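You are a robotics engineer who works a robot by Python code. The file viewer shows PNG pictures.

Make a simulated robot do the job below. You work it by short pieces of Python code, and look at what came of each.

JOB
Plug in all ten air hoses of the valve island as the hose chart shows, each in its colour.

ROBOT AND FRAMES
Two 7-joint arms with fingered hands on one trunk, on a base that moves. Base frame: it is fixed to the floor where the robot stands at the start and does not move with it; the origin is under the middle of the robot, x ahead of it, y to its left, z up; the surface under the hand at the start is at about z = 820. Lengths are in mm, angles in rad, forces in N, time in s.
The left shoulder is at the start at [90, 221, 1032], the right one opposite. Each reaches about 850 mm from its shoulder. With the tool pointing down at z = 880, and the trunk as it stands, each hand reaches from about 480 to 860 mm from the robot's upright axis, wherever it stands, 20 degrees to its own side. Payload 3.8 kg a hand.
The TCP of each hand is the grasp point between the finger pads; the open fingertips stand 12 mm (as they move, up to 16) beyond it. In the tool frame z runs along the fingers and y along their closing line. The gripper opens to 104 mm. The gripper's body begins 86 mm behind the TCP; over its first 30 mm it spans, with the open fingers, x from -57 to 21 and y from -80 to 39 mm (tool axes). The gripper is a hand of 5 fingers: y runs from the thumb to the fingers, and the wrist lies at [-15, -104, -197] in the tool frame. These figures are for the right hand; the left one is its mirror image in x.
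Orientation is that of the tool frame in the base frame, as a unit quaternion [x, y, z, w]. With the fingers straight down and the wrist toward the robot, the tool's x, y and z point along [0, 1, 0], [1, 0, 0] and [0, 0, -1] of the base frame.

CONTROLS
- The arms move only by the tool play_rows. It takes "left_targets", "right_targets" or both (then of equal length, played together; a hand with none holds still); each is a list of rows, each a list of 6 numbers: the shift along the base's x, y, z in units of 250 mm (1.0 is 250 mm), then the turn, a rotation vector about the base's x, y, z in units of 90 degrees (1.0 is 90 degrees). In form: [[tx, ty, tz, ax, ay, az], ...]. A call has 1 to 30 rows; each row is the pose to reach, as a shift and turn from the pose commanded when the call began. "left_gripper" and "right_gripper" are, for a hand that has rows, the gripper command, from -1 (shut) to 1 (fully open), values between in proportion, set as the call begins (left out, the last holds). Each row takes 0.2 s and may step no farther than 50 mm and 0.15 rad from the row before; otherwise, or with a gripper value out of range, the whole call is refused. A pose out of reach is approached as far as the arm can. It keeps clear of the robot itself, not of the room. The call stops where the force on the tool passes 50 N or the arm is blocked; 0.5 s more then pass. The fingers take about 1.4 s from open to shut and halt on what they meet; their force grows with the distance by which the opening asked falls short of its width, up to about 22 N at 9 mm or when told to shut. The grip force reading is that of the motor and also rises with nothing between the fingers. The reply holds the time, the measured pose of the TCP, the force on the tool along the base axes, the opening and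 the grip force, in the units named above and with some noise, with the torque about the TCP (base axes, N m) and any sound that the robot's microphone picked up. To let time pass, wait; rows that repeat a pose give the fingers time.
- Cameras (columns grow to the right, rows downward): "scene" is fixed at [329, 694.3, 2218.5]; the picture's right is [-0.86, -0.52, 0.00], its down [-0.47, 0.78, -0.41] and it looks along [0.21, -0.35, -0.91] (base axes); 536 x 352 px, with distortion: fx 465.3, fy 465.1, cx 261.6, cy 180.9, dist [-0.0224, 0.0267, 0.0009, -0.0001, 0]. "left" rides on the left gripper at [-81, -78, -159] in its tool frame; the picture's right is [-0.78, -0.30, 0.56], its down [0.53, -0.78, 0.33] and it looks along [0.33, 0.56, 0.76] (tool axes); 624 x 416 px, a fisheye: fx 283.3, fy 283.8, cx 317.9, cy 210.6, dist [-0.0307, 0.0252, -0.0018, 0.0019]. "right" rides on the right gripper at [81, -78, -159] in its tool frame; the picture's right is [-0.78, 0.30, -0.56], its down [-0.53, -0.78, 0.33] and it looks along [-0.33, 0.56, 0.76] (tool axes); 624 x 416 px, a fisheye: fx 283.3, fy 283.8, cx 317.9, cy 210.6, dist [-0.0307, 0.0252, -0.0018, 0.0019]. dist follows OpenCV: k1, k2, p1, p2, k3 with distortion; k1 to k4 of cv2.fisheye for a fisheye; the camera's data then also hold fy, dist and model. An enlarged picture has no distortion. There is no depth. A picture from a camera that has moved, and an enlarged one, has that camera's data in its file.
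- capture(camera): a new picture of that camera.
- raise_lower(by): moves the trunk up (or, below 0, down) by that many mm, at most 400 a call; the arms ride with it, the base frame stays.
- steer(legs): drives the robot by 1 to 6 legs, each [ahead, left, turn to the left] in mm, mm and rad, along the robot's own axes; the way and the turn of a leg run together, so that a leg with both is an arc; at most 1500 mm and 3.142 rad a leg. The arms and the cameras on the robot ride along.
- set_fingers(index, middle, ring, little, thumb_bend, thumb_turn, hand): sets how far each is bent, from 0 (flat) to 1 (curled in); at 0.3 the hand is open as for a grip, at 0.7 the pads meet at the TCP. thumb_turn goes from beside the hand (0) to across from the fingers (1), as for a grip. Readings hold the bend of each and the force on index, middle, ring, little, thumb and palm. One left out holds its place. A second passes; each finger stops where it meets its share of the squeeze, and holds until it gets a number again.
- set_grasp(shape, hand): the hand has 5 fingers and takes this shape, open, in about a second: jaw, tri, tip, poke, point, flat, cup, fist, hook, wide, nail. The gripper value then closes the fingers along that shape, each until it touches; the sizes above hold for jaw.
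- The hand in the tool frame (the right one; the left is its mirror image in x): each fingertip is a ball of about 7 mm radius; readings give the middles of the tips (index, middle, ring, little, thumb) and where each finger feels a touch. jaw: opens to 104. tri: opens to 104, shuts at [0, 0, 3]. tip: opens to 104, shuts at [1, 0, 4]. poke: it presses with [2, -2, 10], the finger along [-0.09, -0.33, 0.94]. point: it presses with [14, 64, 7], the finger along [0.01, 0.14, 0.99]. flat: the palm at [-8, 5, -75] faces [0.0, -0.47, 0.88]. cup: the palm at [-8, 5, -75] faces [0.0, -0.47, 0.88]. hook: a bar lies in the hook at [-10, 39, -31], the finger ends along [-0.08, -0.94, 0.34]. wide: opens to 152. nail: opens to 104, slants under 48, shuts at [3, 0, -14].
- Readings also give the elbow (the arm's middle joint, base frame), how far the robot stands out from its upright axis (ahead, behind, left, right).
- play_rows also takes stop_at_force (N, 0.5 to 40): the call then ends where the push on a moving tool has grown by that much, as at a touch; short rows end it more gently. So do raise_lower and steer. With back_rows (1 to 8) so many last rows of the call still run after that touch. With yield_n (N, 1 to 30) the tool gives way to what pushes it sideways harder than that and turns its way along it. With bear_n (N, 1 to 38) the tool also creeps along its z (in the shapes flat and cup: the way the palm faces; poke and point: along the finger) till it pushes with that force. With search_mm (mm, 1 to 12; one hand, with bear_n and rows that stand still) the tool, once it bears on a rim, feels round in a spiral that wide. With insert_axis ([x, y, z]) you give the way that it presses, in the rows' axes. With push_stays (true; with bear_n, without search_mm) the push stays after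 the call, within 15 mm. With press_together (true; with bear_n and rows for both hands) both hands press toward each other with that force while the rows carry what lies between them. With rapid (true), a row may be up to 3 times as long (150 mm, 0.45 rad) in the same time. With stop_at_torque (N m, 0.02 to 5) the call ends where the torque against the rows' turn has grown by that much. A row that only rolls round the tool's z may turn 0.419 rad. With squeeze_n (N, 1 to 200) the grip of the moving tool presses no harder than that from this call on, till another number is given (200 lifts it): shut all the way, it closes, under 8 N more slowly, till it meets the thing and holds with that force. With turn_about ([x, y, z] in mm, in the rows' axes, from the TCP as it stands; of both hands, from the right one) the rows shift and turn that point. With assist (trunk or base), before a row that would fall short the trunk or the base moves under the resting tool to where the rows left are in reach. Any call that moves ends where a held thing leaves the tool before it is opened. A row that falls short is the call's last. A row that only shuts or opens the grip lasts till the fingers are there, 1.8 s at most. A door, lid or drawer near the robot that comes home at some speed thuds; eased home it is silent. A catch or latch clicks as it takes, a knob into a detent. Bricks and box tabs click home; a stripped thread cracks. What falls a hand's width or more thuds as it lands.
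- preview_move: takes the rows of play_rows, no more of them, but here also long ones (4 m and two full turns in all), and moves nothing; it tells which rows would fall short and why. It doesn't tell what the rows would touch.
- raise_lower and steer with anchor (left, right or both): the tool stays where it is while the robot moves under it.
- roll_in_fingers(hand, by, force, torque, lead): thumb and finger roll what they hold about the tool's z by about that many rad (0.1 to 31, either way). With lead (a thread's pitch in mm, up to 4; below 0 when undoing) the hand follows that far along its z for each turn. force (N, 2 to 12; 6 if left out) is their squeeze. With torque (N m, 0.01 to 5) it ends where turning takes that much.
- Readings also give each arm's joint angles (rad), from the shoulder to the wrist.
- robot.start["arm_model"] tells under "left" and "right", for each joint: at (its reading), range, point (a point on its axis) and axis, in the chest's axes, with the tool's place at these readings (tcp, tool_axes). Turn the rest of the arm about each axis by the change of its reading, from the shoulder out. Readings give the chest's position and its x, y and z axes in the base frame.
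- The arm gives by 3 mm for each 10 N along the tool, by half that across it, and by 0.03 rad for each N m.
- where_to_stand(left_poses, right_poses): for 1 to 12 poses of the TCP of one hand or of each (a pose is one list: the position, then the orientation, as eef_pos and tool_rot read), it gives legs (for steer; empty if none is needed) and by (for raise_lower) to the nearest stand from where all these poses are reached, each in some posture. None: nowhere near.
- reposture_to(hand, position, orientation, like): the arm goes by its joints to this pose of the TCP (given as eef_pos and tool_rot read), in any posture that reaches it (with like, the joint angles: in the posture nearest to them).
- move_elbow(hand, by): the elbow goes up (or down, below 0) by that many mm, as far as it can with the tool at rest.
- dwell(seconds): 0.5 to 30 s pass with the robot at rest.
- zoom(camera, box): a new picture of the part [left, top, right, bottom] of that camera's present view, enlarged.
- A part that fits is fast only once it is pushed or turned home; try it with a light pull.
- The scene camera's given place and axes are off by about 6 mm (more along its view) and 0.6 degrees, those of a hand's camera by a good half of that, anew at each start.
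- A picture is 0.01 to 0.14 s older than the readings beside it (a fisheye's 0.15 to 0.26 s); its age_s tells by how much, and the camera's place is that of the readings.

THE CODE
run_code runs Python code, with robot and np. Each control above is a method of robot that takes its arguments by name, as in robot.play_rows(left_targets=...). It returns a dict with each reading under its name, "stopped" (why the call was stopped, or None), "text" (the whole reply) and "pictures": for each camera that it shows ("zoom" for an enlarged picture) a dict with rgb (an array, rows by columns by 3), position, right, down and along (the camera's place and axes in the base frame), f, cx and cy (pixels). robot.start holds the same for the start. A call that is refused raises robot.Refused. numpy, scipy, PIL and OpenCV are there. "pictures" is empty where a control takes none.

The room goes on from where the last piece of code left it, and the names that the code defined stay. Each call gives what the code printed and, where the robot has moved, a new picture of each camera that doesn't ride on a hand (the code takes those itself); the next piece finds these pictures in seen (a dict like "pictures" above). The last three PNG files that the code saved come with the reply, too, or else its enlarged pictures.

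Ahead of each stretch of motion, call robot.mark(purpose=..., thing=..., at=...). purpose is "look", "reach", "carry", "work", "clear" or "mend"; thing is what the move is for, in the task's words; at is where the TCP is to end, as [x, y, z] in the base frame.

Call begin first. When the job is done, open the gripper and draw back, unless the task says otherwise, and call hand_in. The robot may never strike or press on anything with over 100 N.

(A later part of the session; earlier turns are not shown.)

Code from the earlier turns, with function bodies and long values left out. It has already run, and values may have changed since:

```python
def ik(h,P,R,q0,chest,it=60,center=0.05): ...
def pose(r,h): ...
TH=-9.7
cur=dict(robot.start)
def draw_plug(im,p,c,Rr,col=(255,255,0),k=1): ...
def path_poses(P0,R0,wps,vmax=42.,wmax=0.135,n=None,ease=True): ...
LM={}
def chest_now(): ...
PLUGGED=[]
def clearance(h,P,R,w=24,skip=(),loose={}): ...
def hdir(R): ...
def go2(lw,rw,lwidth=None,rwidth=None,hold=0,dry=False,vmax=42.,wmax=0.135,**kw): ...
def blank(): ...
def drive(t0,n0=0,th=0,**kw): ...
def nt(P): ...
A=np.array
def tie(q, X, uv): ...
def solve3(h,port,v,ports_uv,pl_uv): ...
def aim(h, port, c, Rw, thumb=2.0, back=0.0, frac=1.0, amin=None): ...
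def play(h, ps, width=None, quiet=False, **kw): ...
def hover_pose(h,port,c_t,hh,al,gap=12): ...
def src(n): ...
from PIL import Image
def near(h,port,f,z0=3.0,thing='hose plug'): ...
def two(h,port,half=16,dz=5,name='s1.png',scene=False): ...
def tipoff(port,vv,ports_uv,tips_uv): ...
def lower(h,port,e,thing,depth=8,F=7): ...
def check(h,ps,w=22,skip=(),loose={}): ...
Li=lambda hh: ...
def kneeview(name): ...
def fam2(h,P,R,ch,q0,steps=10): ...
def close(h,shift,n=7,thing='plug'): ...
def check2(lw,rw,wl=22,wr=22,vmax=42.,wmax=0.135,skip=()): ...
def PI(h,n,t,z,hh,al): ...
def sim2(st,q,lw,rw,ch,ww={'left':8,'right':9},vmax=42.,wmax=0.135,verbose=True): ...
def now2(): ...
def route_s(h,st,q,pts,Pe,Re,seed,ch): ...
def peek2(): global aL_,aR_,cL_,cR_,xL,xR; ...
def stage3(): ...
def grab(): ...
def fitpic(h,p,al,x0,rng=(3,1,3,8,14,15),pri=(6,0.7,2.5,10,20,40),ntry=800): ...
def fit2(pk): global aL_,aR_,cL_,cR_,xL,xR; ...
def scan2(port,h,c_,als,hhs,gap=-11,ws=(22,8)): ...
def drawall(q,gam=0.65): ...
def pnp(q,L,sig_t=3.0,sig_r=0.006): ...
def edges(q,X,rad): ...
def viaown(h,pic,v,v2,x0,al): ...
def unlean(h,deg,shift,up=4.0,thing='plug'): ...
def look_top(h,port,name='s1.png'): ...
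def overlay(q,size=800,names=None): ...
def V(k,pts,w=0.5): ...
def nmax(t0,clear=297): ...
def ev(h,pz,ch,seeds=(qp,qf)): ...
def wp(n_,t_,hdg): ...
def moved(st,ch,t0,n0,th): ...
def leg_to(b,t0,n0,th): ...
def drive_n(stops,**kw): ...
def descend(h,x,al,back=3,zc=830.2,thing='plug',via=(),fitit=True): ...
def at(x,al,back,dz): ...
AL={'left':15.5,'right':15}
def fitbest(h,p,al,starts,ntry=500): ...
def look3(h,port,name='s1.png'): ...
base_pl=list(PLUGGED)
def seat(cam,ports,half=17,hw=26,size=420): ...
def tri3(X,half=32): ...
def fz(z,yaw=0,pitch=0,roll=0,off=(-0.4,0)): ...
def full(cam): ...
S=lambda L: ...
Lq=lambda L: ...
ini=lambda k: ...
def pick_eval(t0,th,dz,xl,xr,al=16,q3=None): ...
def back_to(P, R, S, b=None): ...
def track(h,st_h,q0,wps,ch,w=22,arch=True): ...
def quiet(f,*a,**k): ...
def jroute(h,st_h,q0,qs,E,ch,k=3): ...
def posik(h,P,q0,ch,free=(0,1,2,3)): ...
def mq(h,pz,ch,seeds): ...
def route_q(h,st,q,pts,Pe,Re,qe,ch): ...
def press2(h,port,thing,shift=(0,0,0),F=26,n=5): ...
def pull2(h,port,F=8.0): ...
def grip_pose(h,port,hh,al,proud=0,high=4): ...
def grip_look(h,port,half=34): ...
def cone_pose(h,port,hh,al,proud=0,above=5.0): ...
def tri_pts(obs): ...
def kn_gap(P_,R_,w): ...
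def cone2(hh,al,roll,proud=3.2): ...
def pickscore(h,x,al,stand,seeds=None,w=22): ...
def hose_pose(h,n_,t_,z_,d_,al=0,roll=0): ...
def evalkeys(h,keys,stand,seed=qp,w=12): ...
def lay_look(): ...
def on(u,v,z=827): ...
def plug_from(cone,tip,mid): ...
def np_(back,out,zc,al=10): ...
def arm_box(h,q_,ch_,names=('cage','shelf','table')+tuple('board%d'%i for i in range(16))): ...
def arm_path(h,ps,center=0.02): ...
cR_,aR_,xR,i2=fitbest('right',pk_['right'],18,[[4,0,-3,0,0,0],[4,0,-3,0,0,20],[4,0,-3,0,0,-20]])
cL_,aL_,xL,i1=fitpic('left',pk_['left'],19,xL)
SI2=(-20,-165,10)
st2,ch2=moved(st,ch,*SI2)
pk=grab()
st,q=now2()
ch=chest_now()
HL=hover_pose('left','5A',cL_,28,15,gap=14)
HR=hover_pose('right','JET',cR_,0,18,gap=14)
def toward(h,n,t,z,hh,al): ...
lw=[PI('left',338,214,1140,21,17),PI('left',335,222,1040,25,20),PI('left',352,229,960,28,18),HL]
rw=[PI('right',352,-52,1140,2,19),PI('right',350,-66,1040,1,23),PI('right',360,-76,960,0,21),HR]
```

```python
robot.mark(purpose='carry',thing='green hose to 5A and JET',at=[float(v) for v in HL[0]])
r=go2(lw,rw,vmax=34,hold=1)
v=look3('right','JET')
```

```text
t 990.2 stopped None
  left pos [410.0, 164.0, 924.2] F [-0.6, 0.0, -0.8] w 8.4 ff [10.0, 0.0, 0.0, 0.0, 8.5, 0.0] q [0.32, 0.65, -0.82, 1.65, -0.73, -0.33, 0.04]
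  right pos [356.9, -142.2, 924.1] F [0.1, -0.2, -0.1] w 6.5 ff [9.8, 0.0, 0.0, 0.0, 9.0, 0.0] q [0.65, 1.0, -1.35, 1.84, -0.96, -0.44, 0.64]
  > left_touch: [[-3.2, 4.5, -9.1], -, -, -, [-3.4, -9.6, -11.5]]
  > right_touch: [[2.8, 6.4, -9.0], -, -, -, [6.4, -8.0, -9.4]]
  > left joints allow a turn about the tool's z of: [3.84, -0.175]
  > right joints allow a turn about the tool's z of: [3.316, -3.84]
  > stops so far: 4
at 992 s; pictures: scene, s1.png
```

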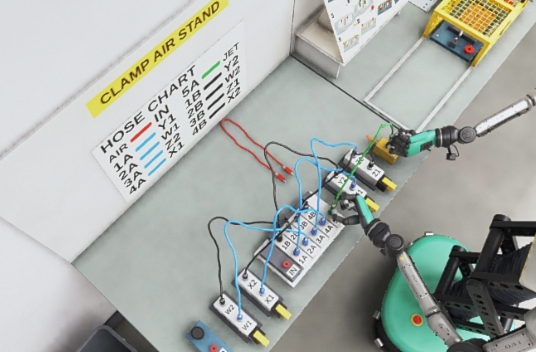

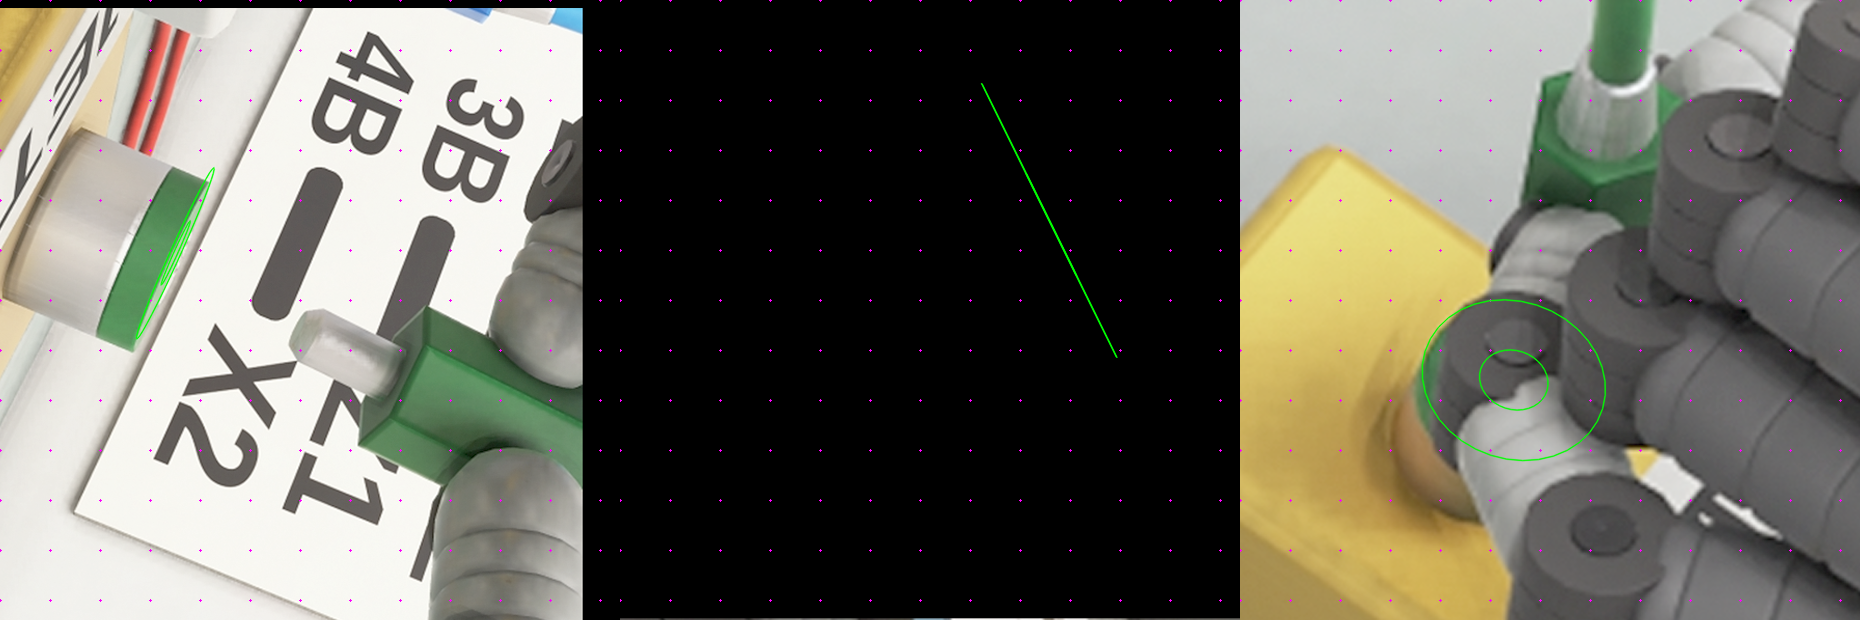

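```python
pk=grab(); fit2(pk)
v5=look3('left','5A','s2.png')
```

```text
left [  2.9  -0.9  -4.1  -2.    9.2 -17.5] score 0.38 centre [-5.  -1.6 -7.8] axis [-0.911 -0.034  0.41 ] alpha 24.2
right [ 2.9  0.6 -5.5 -1.  -3.8 16.6] score 0.36 centre [ 4.2 -1.3 -6.4] axis [0.969 0.018 0.244] alpha 14.2
at 993 s; pictures: s1.png, s2.png
```

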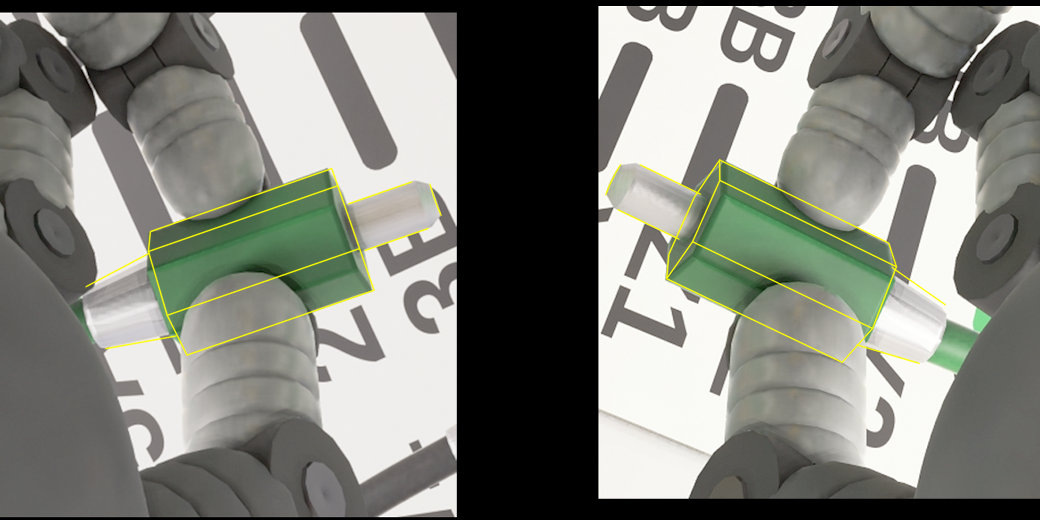

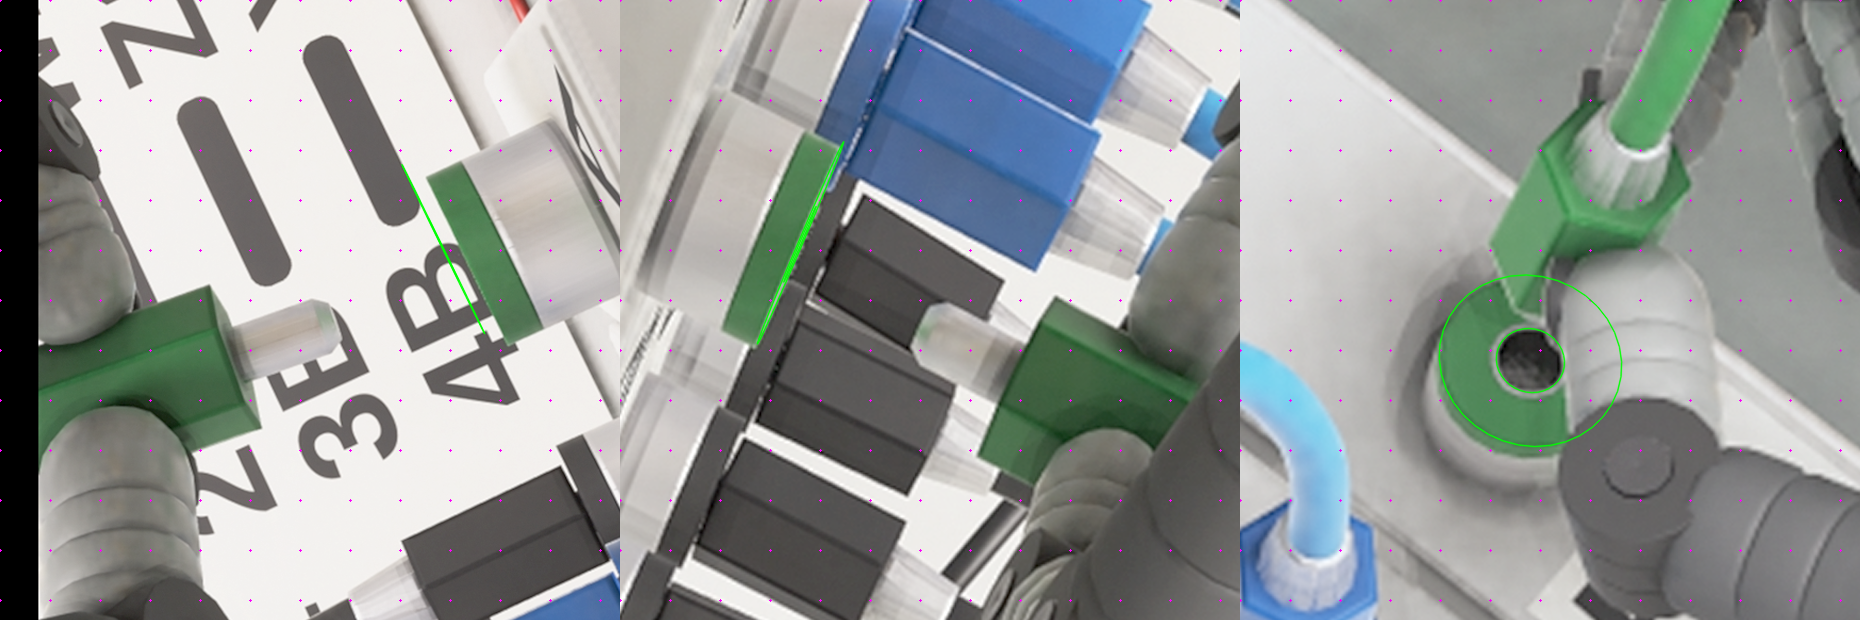

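```python
c,Rw=solve3('left','5A',v5,[(467.5,261.5),(180,245),(290,360)],[[(336,318),(236,357),None,None],[(300,325),(397,376),None,None],[None,None,(381,166),(400,138)]])
P,R=pose(cur,'left'); print('own fit axis',(R@aL_).round(3),'tri',Rw[:,0].round(3)); print('own c',(P+R@cL_-LM['5A']).round(1),(c-LM['5A']).round(1))
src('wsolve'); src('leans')
ims=[]
for q_,uv in zip(v5,[(467.5,261.5),(180,245),(290,360)]):
    q2=tie(q_,LM['5A'],uv)[0]; im=(255*(q_['rgb']/255.)**0.65).astype(np.uint8); draw_plug(im,q2,c,Rw); ims.append(im)
Image.fromarray(np.hstack(ims)).save('s1.png')
```

```text
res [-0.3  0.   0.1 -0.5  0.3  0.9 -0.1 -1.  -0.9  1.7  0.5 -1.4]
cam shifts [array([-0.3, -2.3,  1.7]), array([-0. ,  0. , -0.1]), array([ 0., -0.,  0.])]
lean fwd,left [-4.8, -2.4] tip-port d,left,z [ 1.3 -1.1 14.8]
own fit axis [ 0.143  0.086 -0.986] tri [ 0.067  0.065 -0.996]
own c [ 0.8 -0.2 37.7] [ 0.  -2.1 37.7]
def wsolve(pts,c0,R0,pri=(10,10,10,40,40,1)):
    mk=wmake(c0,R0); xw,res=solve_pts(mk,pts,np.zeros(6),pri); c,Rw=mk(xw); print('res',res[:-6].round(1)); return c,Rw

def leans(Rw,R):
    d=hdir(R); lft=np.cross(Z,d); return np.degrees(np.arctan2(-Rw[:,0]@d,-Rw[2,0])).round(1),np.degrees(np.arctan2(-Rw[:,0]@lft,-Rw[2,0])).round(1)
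at 993 s; pictures: s1.png
```

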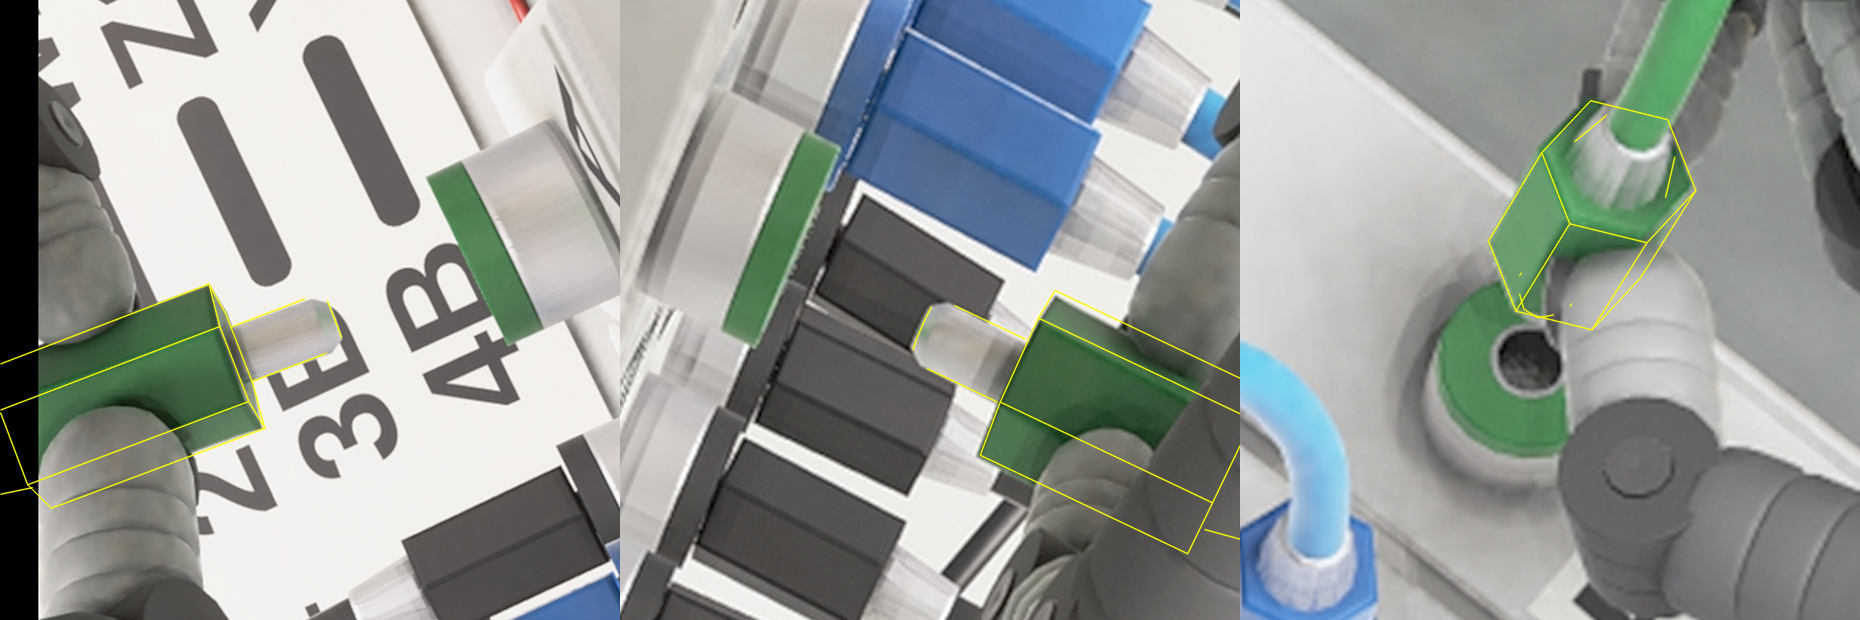

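```python
f=aim('left','5A',c,Rw,thumb=1)
r=near('left','5A',f,thing='green hose plug')
vv=two('left','5A')
```

```text
clear [(9.8, 'P4A', 'thumb', 3), (15.3, 'c4A', 'thumb', 3), (18.8, 'isl', 'thumb', 3)]
t 994.0 stopped None
  left pos [409.4, 166.9, 910.0] F [1.0, 0.1, -0.3] w 8.3 ff [10.2, 0.0, 0.1, 0.0, 8.3, 0.0] q [0.32, 0.65, -0.81, 1.63, -0.67, -0.29, 0.09]
  > left_touch: [[-2.4, 5.6, -9.3], -, -, -, [-1.4, -7.4, -13.6]]
  > right_touch: [[2.7, 4.9, -9.5], -, -, -, [5.6, -8.7, -8.6]]
  > left joints allow a turn about the tool's z of: [4.014, -0.349]
  > stops so far: 4
at 995 s; pictures: scene, s1.png
```

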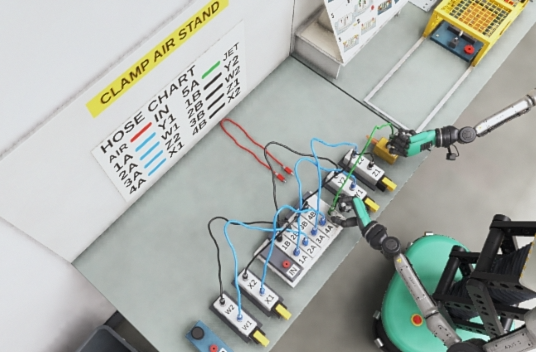

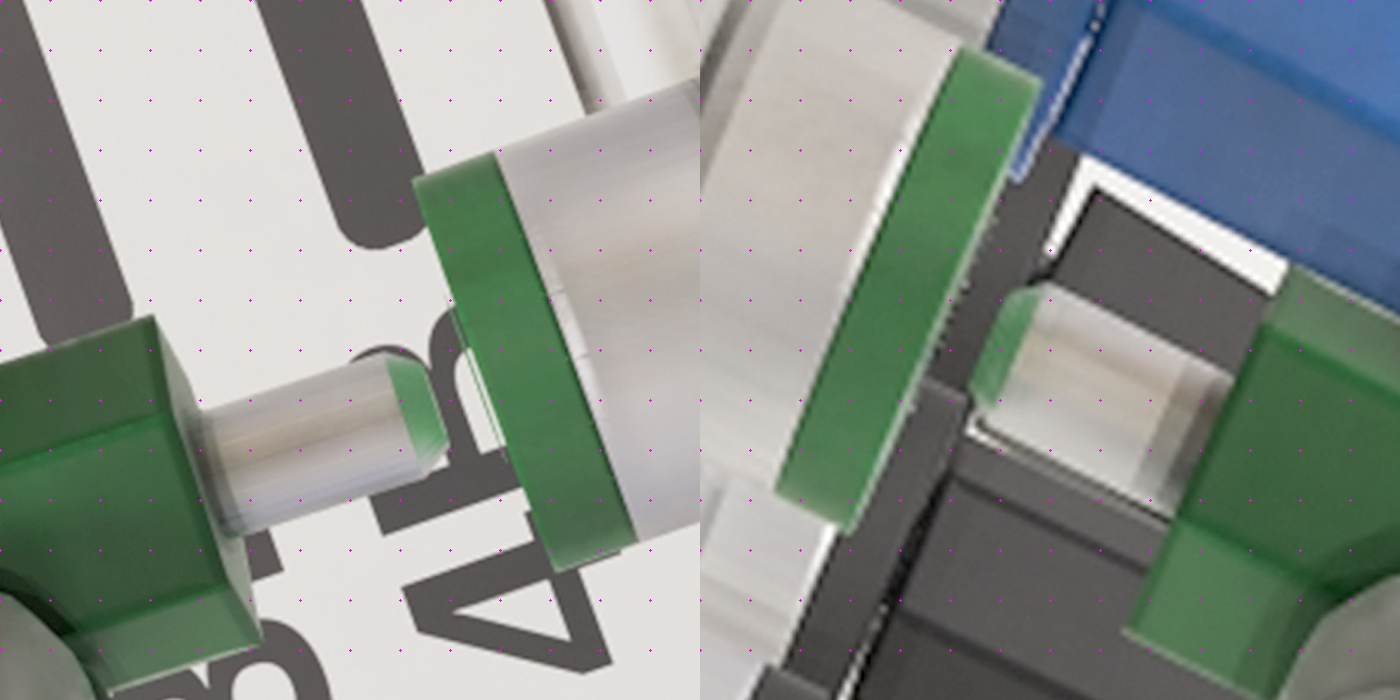

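```python
e=tipoff('5A',vv,[(485,375.5),(246.5,307)],[(434,404),(289,341)])
assert np.hypot(e[0],e[1])<2
r=lower('left','5A',e,'green hose plug')
vv=two('left','5A',half=20,dz=8)
```

```text
tip - mouth [0.73 0.36 2.51]
t 996.4 stopped None
  left pos [410.9, 165.6, 902.4] F [0.2, -1.1, 6.7] w 8.0 ff [15.9, 0.1, 0.0, 0.0, 14.6, 0.0] q [0.3, 0.62, -0.78, 1.6, -0.71, -0.26, 0.1]
  > left_touch: [[-9.9, 5.3, -7.5], -, -, -, [-3.7, -9.2, -10.1]]
  > right_touch: [[1.7, 4.3, -8.8], -, -, -, [3.8, -9.0, -9.0]]
  > left joints allow a turn about the tool's z of: [4.014, -0.349]
  > stops so far: 4
tip depth -5.1
at 998 s; pictures: scene, s1.png
```

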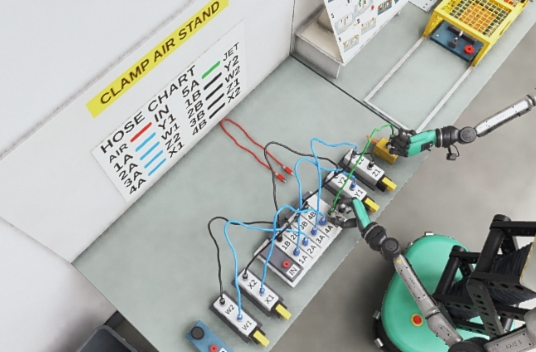

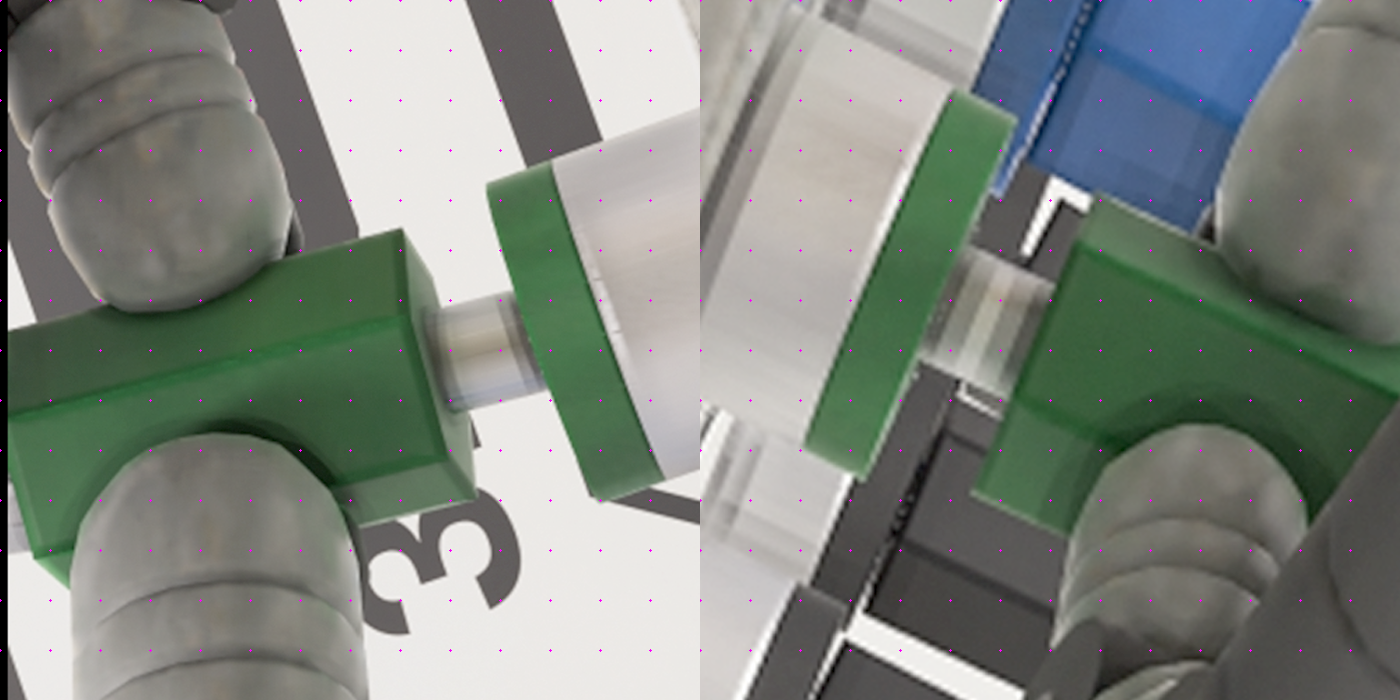

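```python
P,R=pose(cur,'left'); thv=-np.r_[R[:2,1],0]; thv/=np.linalg.norm(thv)
ok=press2('left','5A','green hose plug',shift=thv*1.2); print(ok)
vv=two('left','5A',half=20,dz=8)
```

```text
t 999.7 stopped None
  left pos [408.4, 167.5, 889.8] F [-2.1, 1.3, 16.2] w 7.9 ff [21.8, 0.0, 0.0, 0.0, 22.5, 0.0] q [0.26, 0.57, -0.73, 1.55, -0.78, -0.22, 0.11]
  > left_mean force: [-2.06, 1.73, 15.21]
  > left_touch: [[0.0, 6.5, -9.1], -, -, -, [-0.9, -7.6, -10.2]]
  > right_mean force: [0.11, 0.09, -0.01]
  > right_touch: [[1.8, 4.5, -9.2], -, -, -, [4.6, -9.5, -8.3]]
  > left joints allow a turn about the tool's z of: [4.014, -0.349]
  > heard: snap
  > stops so far: 4
t 1001.1 stopped None
  left pos [408.4, 168.0, 893.1] F [0.5, -0.5, -7.4] w 7.5 ff [19.4, 0.0, 0.1, 0.0, 18.6, 0.1] q [0.28, 0.6, -0.76, 1.58, -0.74, -0.24, 0.1]
  > left_mean force: [-0.18, -0.12, -7.09]
  > left_touch: [[-4.4, 6.0, -9.2], -, -, -, [-4.2, -9.1, -10.6]]
  > right_mean force: [-0.19, 0.19, -0.41]
  > right_touch: [[1.9, 5.5, -7.2], -, -, -, [4.6, -8.7, -9.7]]
  > left joints allow a turn about the tool's z of: [4.014, -0.349]
  > stops so far: 4
True
at 1002 s; pictures: scene, s1.png
```

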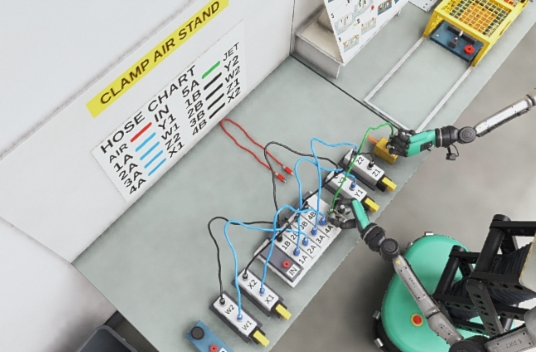

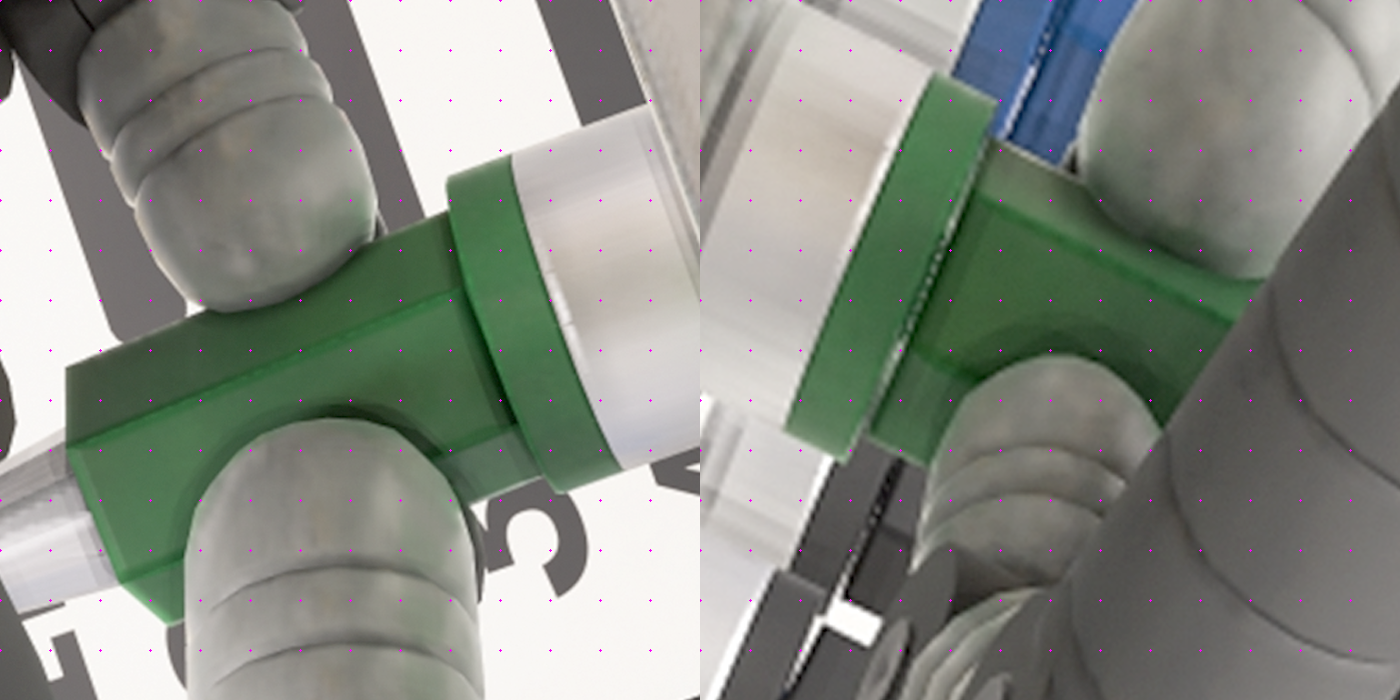

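```python
P,R=pose(cur,'left'); d=hdir(R); print(nt(P))
E=PI('left',300,185,950,2,14)
ps=path_poses(P,R,[(P-d*14+[0,0,3],R),(P-d*42+[0,0,36],R),E])
print(check('left',ps[1:],w=20,skip=('5A',)))
# camera view of JET from there
cam=E[0]+E[1]@A([-81,-78,-159]); v_=LM['JET']-cam; v_=E[1].T@v_/np.linalg.norm(v_)
al_=A([0.33,0.56,0.76]); print(np.degrees(np.arccos(v_@al_)),v_@A([-0.78,-0.30,0.56]),v_@A([0.53,-0.78,0.33]),nt(cam))
blank()
```

```text
[374, 234, 893]
other (179, 'idx', 'idx', 2) | fixed [(49.5, 'isl', 'thumb', 0), (51.6, 'PY1', 'idx', 0), (55.8, 'P4A', 'thumb', 0)] | arches [(51, 'B3', 'idx', [372, 119, 940], 0), (58, 'B1', 'thumb', [367, 269, 918], 0)] | 6 rows every row is in reach
True
24.790905953626986 0.002107312214180093 -0.4290581199021528 [124, 257, 910]
at 1006 s; pictures: scene, b.png
```

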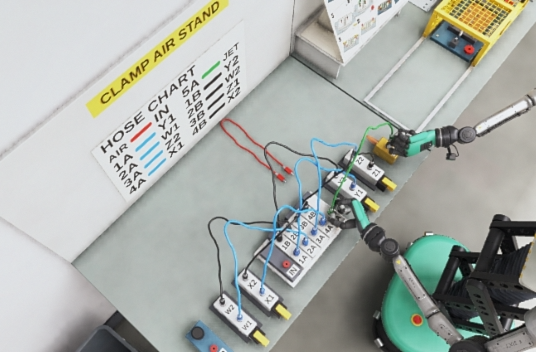

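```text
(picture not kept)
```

```python
E=PI('left',305,195,945,8,14)
P1=P+[0,0,-2.0]
ps=[(P1,R)]*2+path_poses(P1,R,[(P1-d*14+[0,0,5],R),(P1-d*40+[0,0,34],R)],vmax=16,ease=False)
ps+=path_poses(*ps[-1],[E],vmax=22,wmax=0.12)
robot.mark(purpose='clear',thing='plug in 5A',at=[float(v) for v in E[0]])
PLUGGED.append('5A'); base_pl.append('5A') if '5A' not in base_pl else None
r=play('left',ps+[ps[-1]],width=20)
v=look3('right','JET')
```

```text
t 1009.0 stopped None
  left pos [335.2, 140.5, 948.0] F [-0.4, -0.6, -0.6] w 20.5 ff [0.0, 0.1, 0.1, 0.0, 0.0, 0.0] q [0.16, 0.87, -0.74, 1.89, -0.73, -0.02, 0.04]
  > right_touch: [[1.8, 5.0, -8.1], -, -, -, [5.3, -8.5, -9.7]]
  > left joints allow a turn about the tool's z of: [3.491, -1.222]
  > stops so far: 4
at 1011 s; pictures: scene, s1.png
```

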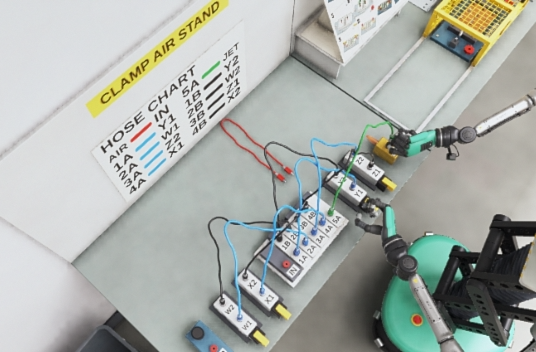

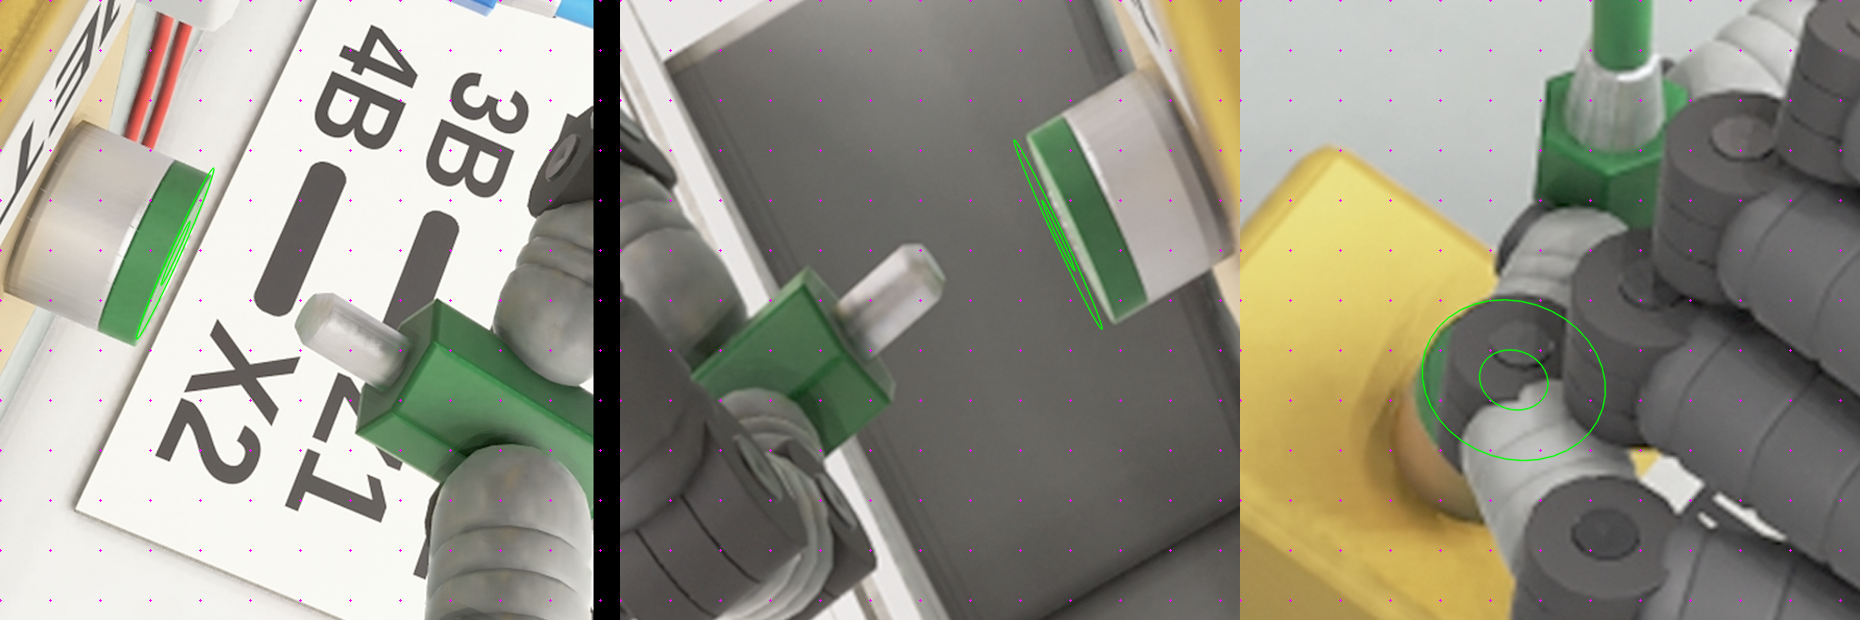

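```python
pu=[(172.5,258.5),(451.5,228.5),None]
c,Rw=solve3('right','JET',v,pu,[[(302,313),(396.5,365),None,None],[(313,260),(230,334.5),None,None],[None,None,(372,118),(382,66)]])
P,R=pose(cur,'right'); print('axis tool',(R.T@Rw[:,0]).round(3),'c tool',(R.T@(c-P)).round(1))
ims=[]
for q_,uv in zip(v,pu):
    q2=tie(q_,LM['JET'],uv)[0] if uv else q_; im=(255*(q_['rgb']/255.)**0.65).astype(np.uint8); draw_plug(im,q2,c,Rw); ims.append(im)
Image.fromarray(np.hstack(ims)).save('s1.png')
f=aim('right','JET',c,Rw,thumb=1)
for z in (3,-11): print(nt(f(z)[0]),f(z)[1][:,2].round(2),clearance('right',*f(z),w=22,skip=('JET',))[:3])
o=ik('right',*f(-11),A(cur['right_joint angles']),chest_now()); print(o[0].round(2),o[1],o[2])
pk=grab(); cR_,aR_,xR,im=fitbest('right',pk['right'],18,[xR,[3,1,-5,-5,-15,17]]); Image.fromarray(im).save('s2.png')
```

```text
res [-0.4  0.4 -0.8 -0.8 -0.6  0.7 -0.5 -0.2  0.4  1.2 -0.3 -1. ]
cam shifts [array([-0.2,  0.6,  0. ]), array([-0.1, -0.1,  1.5]), array([0., 0., 0.])]
lean fwd,left [11.5, 0.7] tip-port d,left,z [-3.5 -1.8 14.2]
axis tool [ 0.993 -0.014  0.119] c tool [ 6.4 -1.4 -7.9]
[374, -81, 915] [ 0.98 -0.16 -0.12] [(37.8, 'table', 'cam'), (48.7, 'Z', 'idx'), (49.3, 'PZ1', 'idx')]
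[374, -81, 901] [ 0.98 -0.16 -0.12] [(32.9, 'table', 'cam'), (38.5, 'Z', 'idx'), (46.7, 'nozzle', 'thumb')]
[ 0.47  0.88 -1.26  1.66 -1.54 -0.56  0.97] 2.1715346912437205e-13 0.8486609910146927
right [ 4.3  0.6 -5.2 -5.2 -4.8 25. ] score 0.27 centre [ 5.7 -1.3 -6.2] axis [0.97  0.09  0.227] alpha 13.1
at 1011 s; pictures: s1.png, s2.png
```

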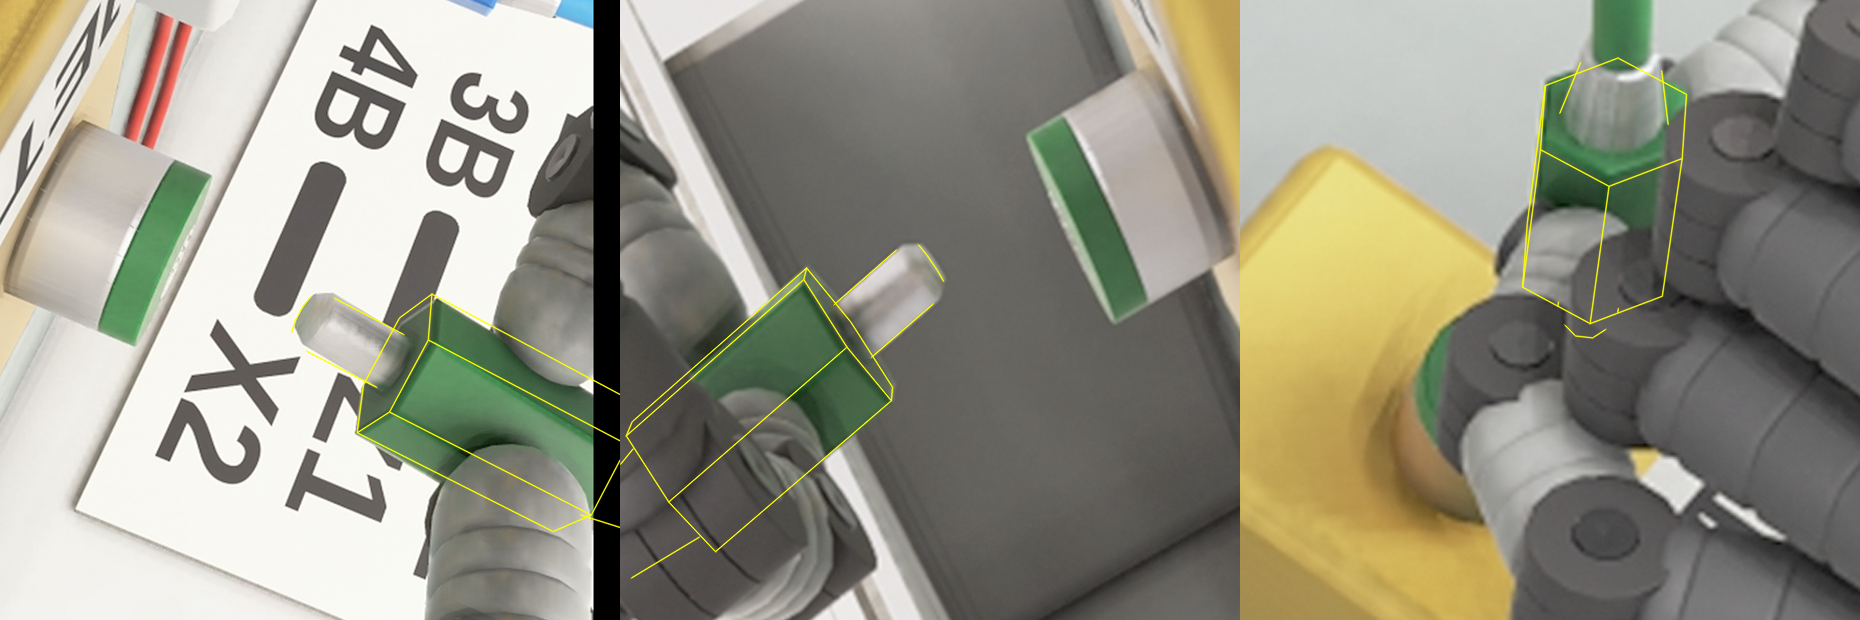

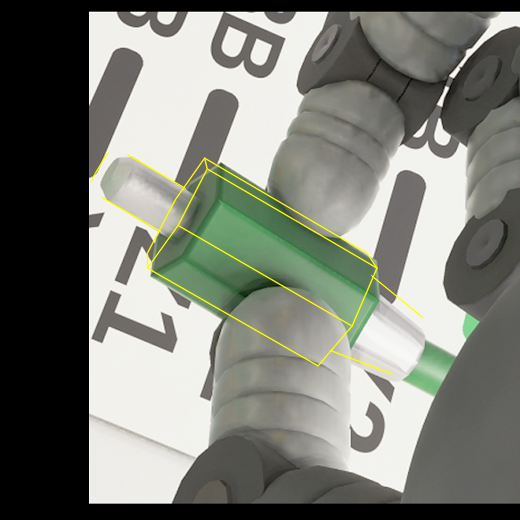

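```python
r=near('right','JET',f,thing='green hose plug')
vv=two('right','JET')
```

```text
clear [(32.9, 'table', 'cam', 4), (38.5, 'Z', 'idx', 4), (46.7, 'nozzle', 'thumb', 4)]
t 1012.5 stopped None
  right pos [353.7, -141.6, 913.6] F [0.2, 0.4, 0.8] w 7.3 ff [10.0, 0.0, 0.1, 0.1, 9.9, 0.0] q [0.53, 0.92, -1.32, 1.72, -1.47, -0.58, 0.93]
  > right_touch: [[2.0, 4.9, -8.0], -, -, -, [4.7, -9.0, -9.5]]
  > right joints allow a turn about the tool's z of: [2.443, -3.491]
  > stops so far: 4
at 1014 s; pictures: scene, s1.png
```

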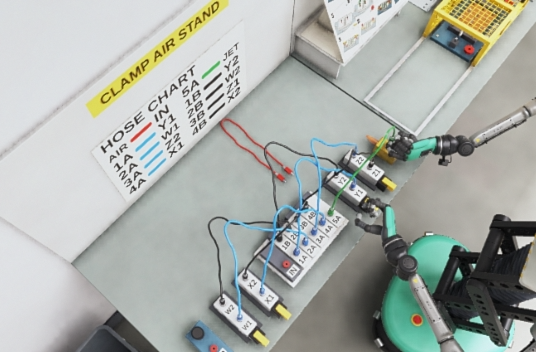

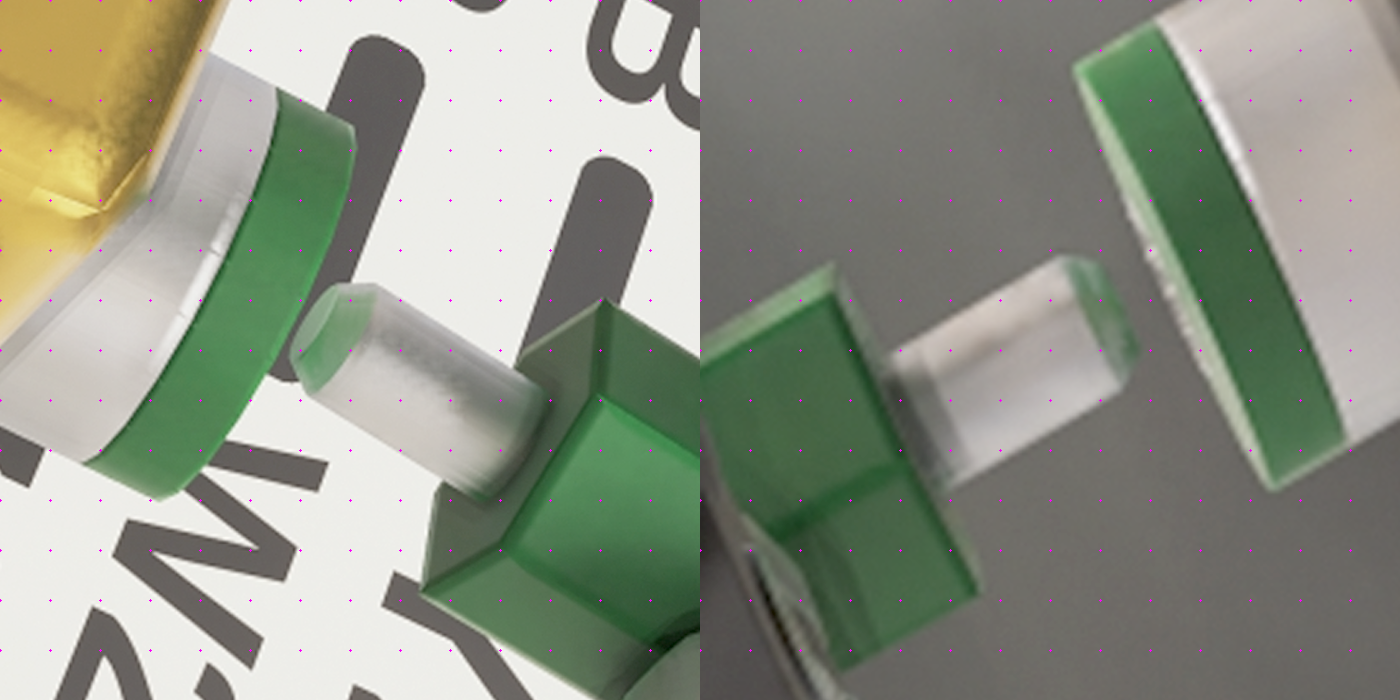

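```python
e=tipoff('JET',vv,[(258.5,313.5),(473.5,280.5)],[(311,325),(419,307)])
assert np.hypot(e[0],e[1])<2.5
r=lower('right','JET',e,'green hose plug')
vv=two('right','JET',half=20,dz=8)
```

```text
tip - mouth [-0.4   0.48  2.56]
t 1015.8 stopped None
  right pos [353.3, -141.6, 905.6] F [-0.4, 0.6, 4.2] w 6.7 ff [15.8, 0.1, 0.0, 0.0, 14.9, 0.0] q [0.53, 0.9, -1.33, 1.68, -1.5, -0.59, 0.97]
  > right_touch: [[-0.5, 5.0, -9.1], -, -, -, [1.1, -9.8, -10.1]]
  > right joints allow a turn about the tool's z of: [2.443, -3.665]
  > stops so far: 4
tip depth -5.4
at 1016 s; pictures: scene, s1.png
```

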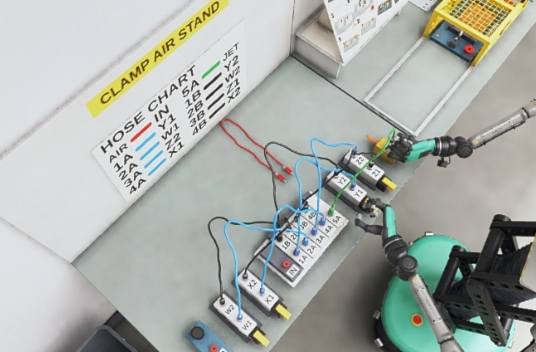

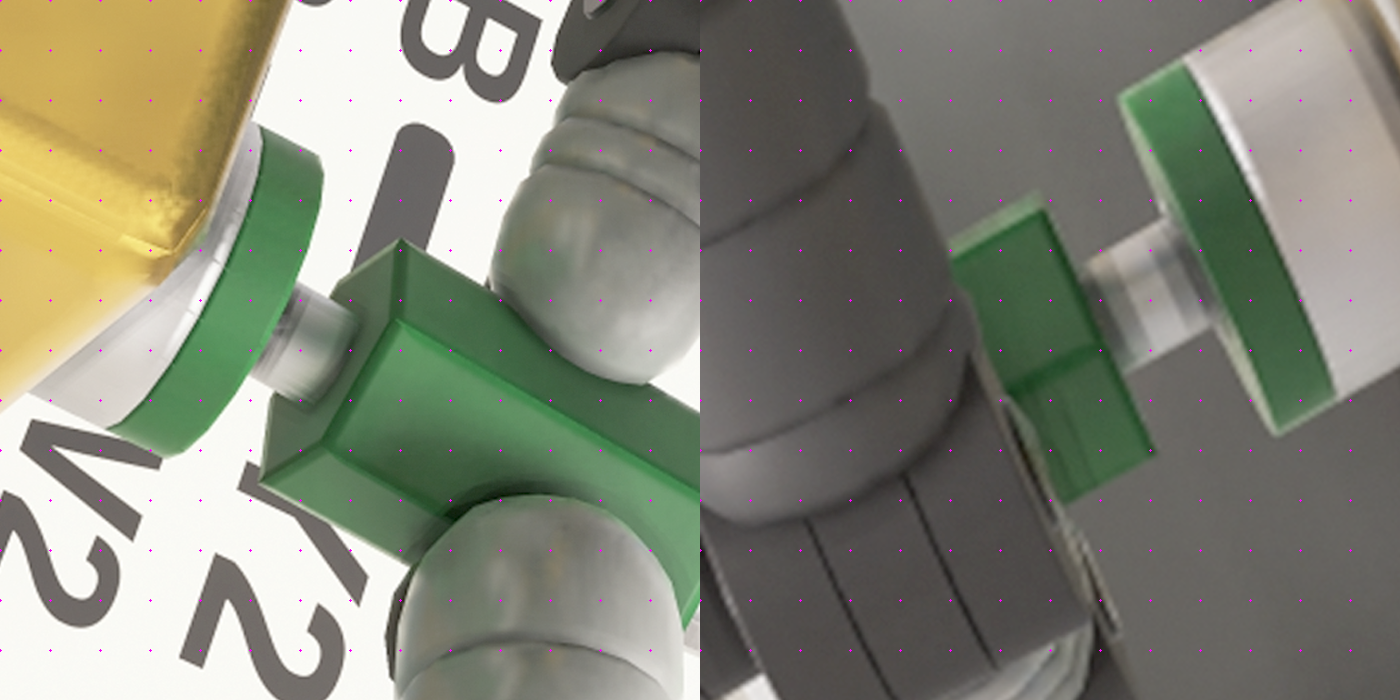

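```python
ok=press2('right','JET','green hose plug'); print(ok)
vv=two('right','JET',half=20,dz=8)
```

```text
t 1017.5 stopped None
  right pos [354.5, -140.6, 894.0] F [-1.8, -0.7, 18.9] w 7.1 ff [23.5, 0.0, 0.0, 0.1, 24.7, 0.0] q [0.53, 0.87, -1.34, 1.62, -1.56, -0.61, 1.02]
  > left_mean force: [-0.27, 0.1, 0.11]
  > right_mean force: [-1.39, 0.67, 12.95]
  > right_touch: [[1.0, 5.1, -8.6], -, -, -, [-2.6, -8.8, -10.1]]
  > right joints allow a turn about the tool's z of: [2.269, -0.175]
  > heard: snap
  > stops so far: 4
t 1018.7 stopped None
  right pos [354.1, -141.7, 898.1] F [-0.7, 2.9, -6.5] w 6.0 ff [22.5, 0.0, 0.0, 0.0, 21.1, 0.1] q [0.52, 0.89, -1.33, 1.66, -1.52, -0.6, 0.98]
  > left_mean force: [-0.38, -0.49, -0.44]
  > right_mean force: [0.65, 1.88, -6.03]
  > right_touch: [[0.6, 4.9, -9.7], -, -, -, [1.1, -7.6, -9.8]]
  > right joints allow a turn about the tool's z of: [2.443, -0.175]
  > stops so far: 4
True
at 1019 s; pictures: scene, s1.png
```

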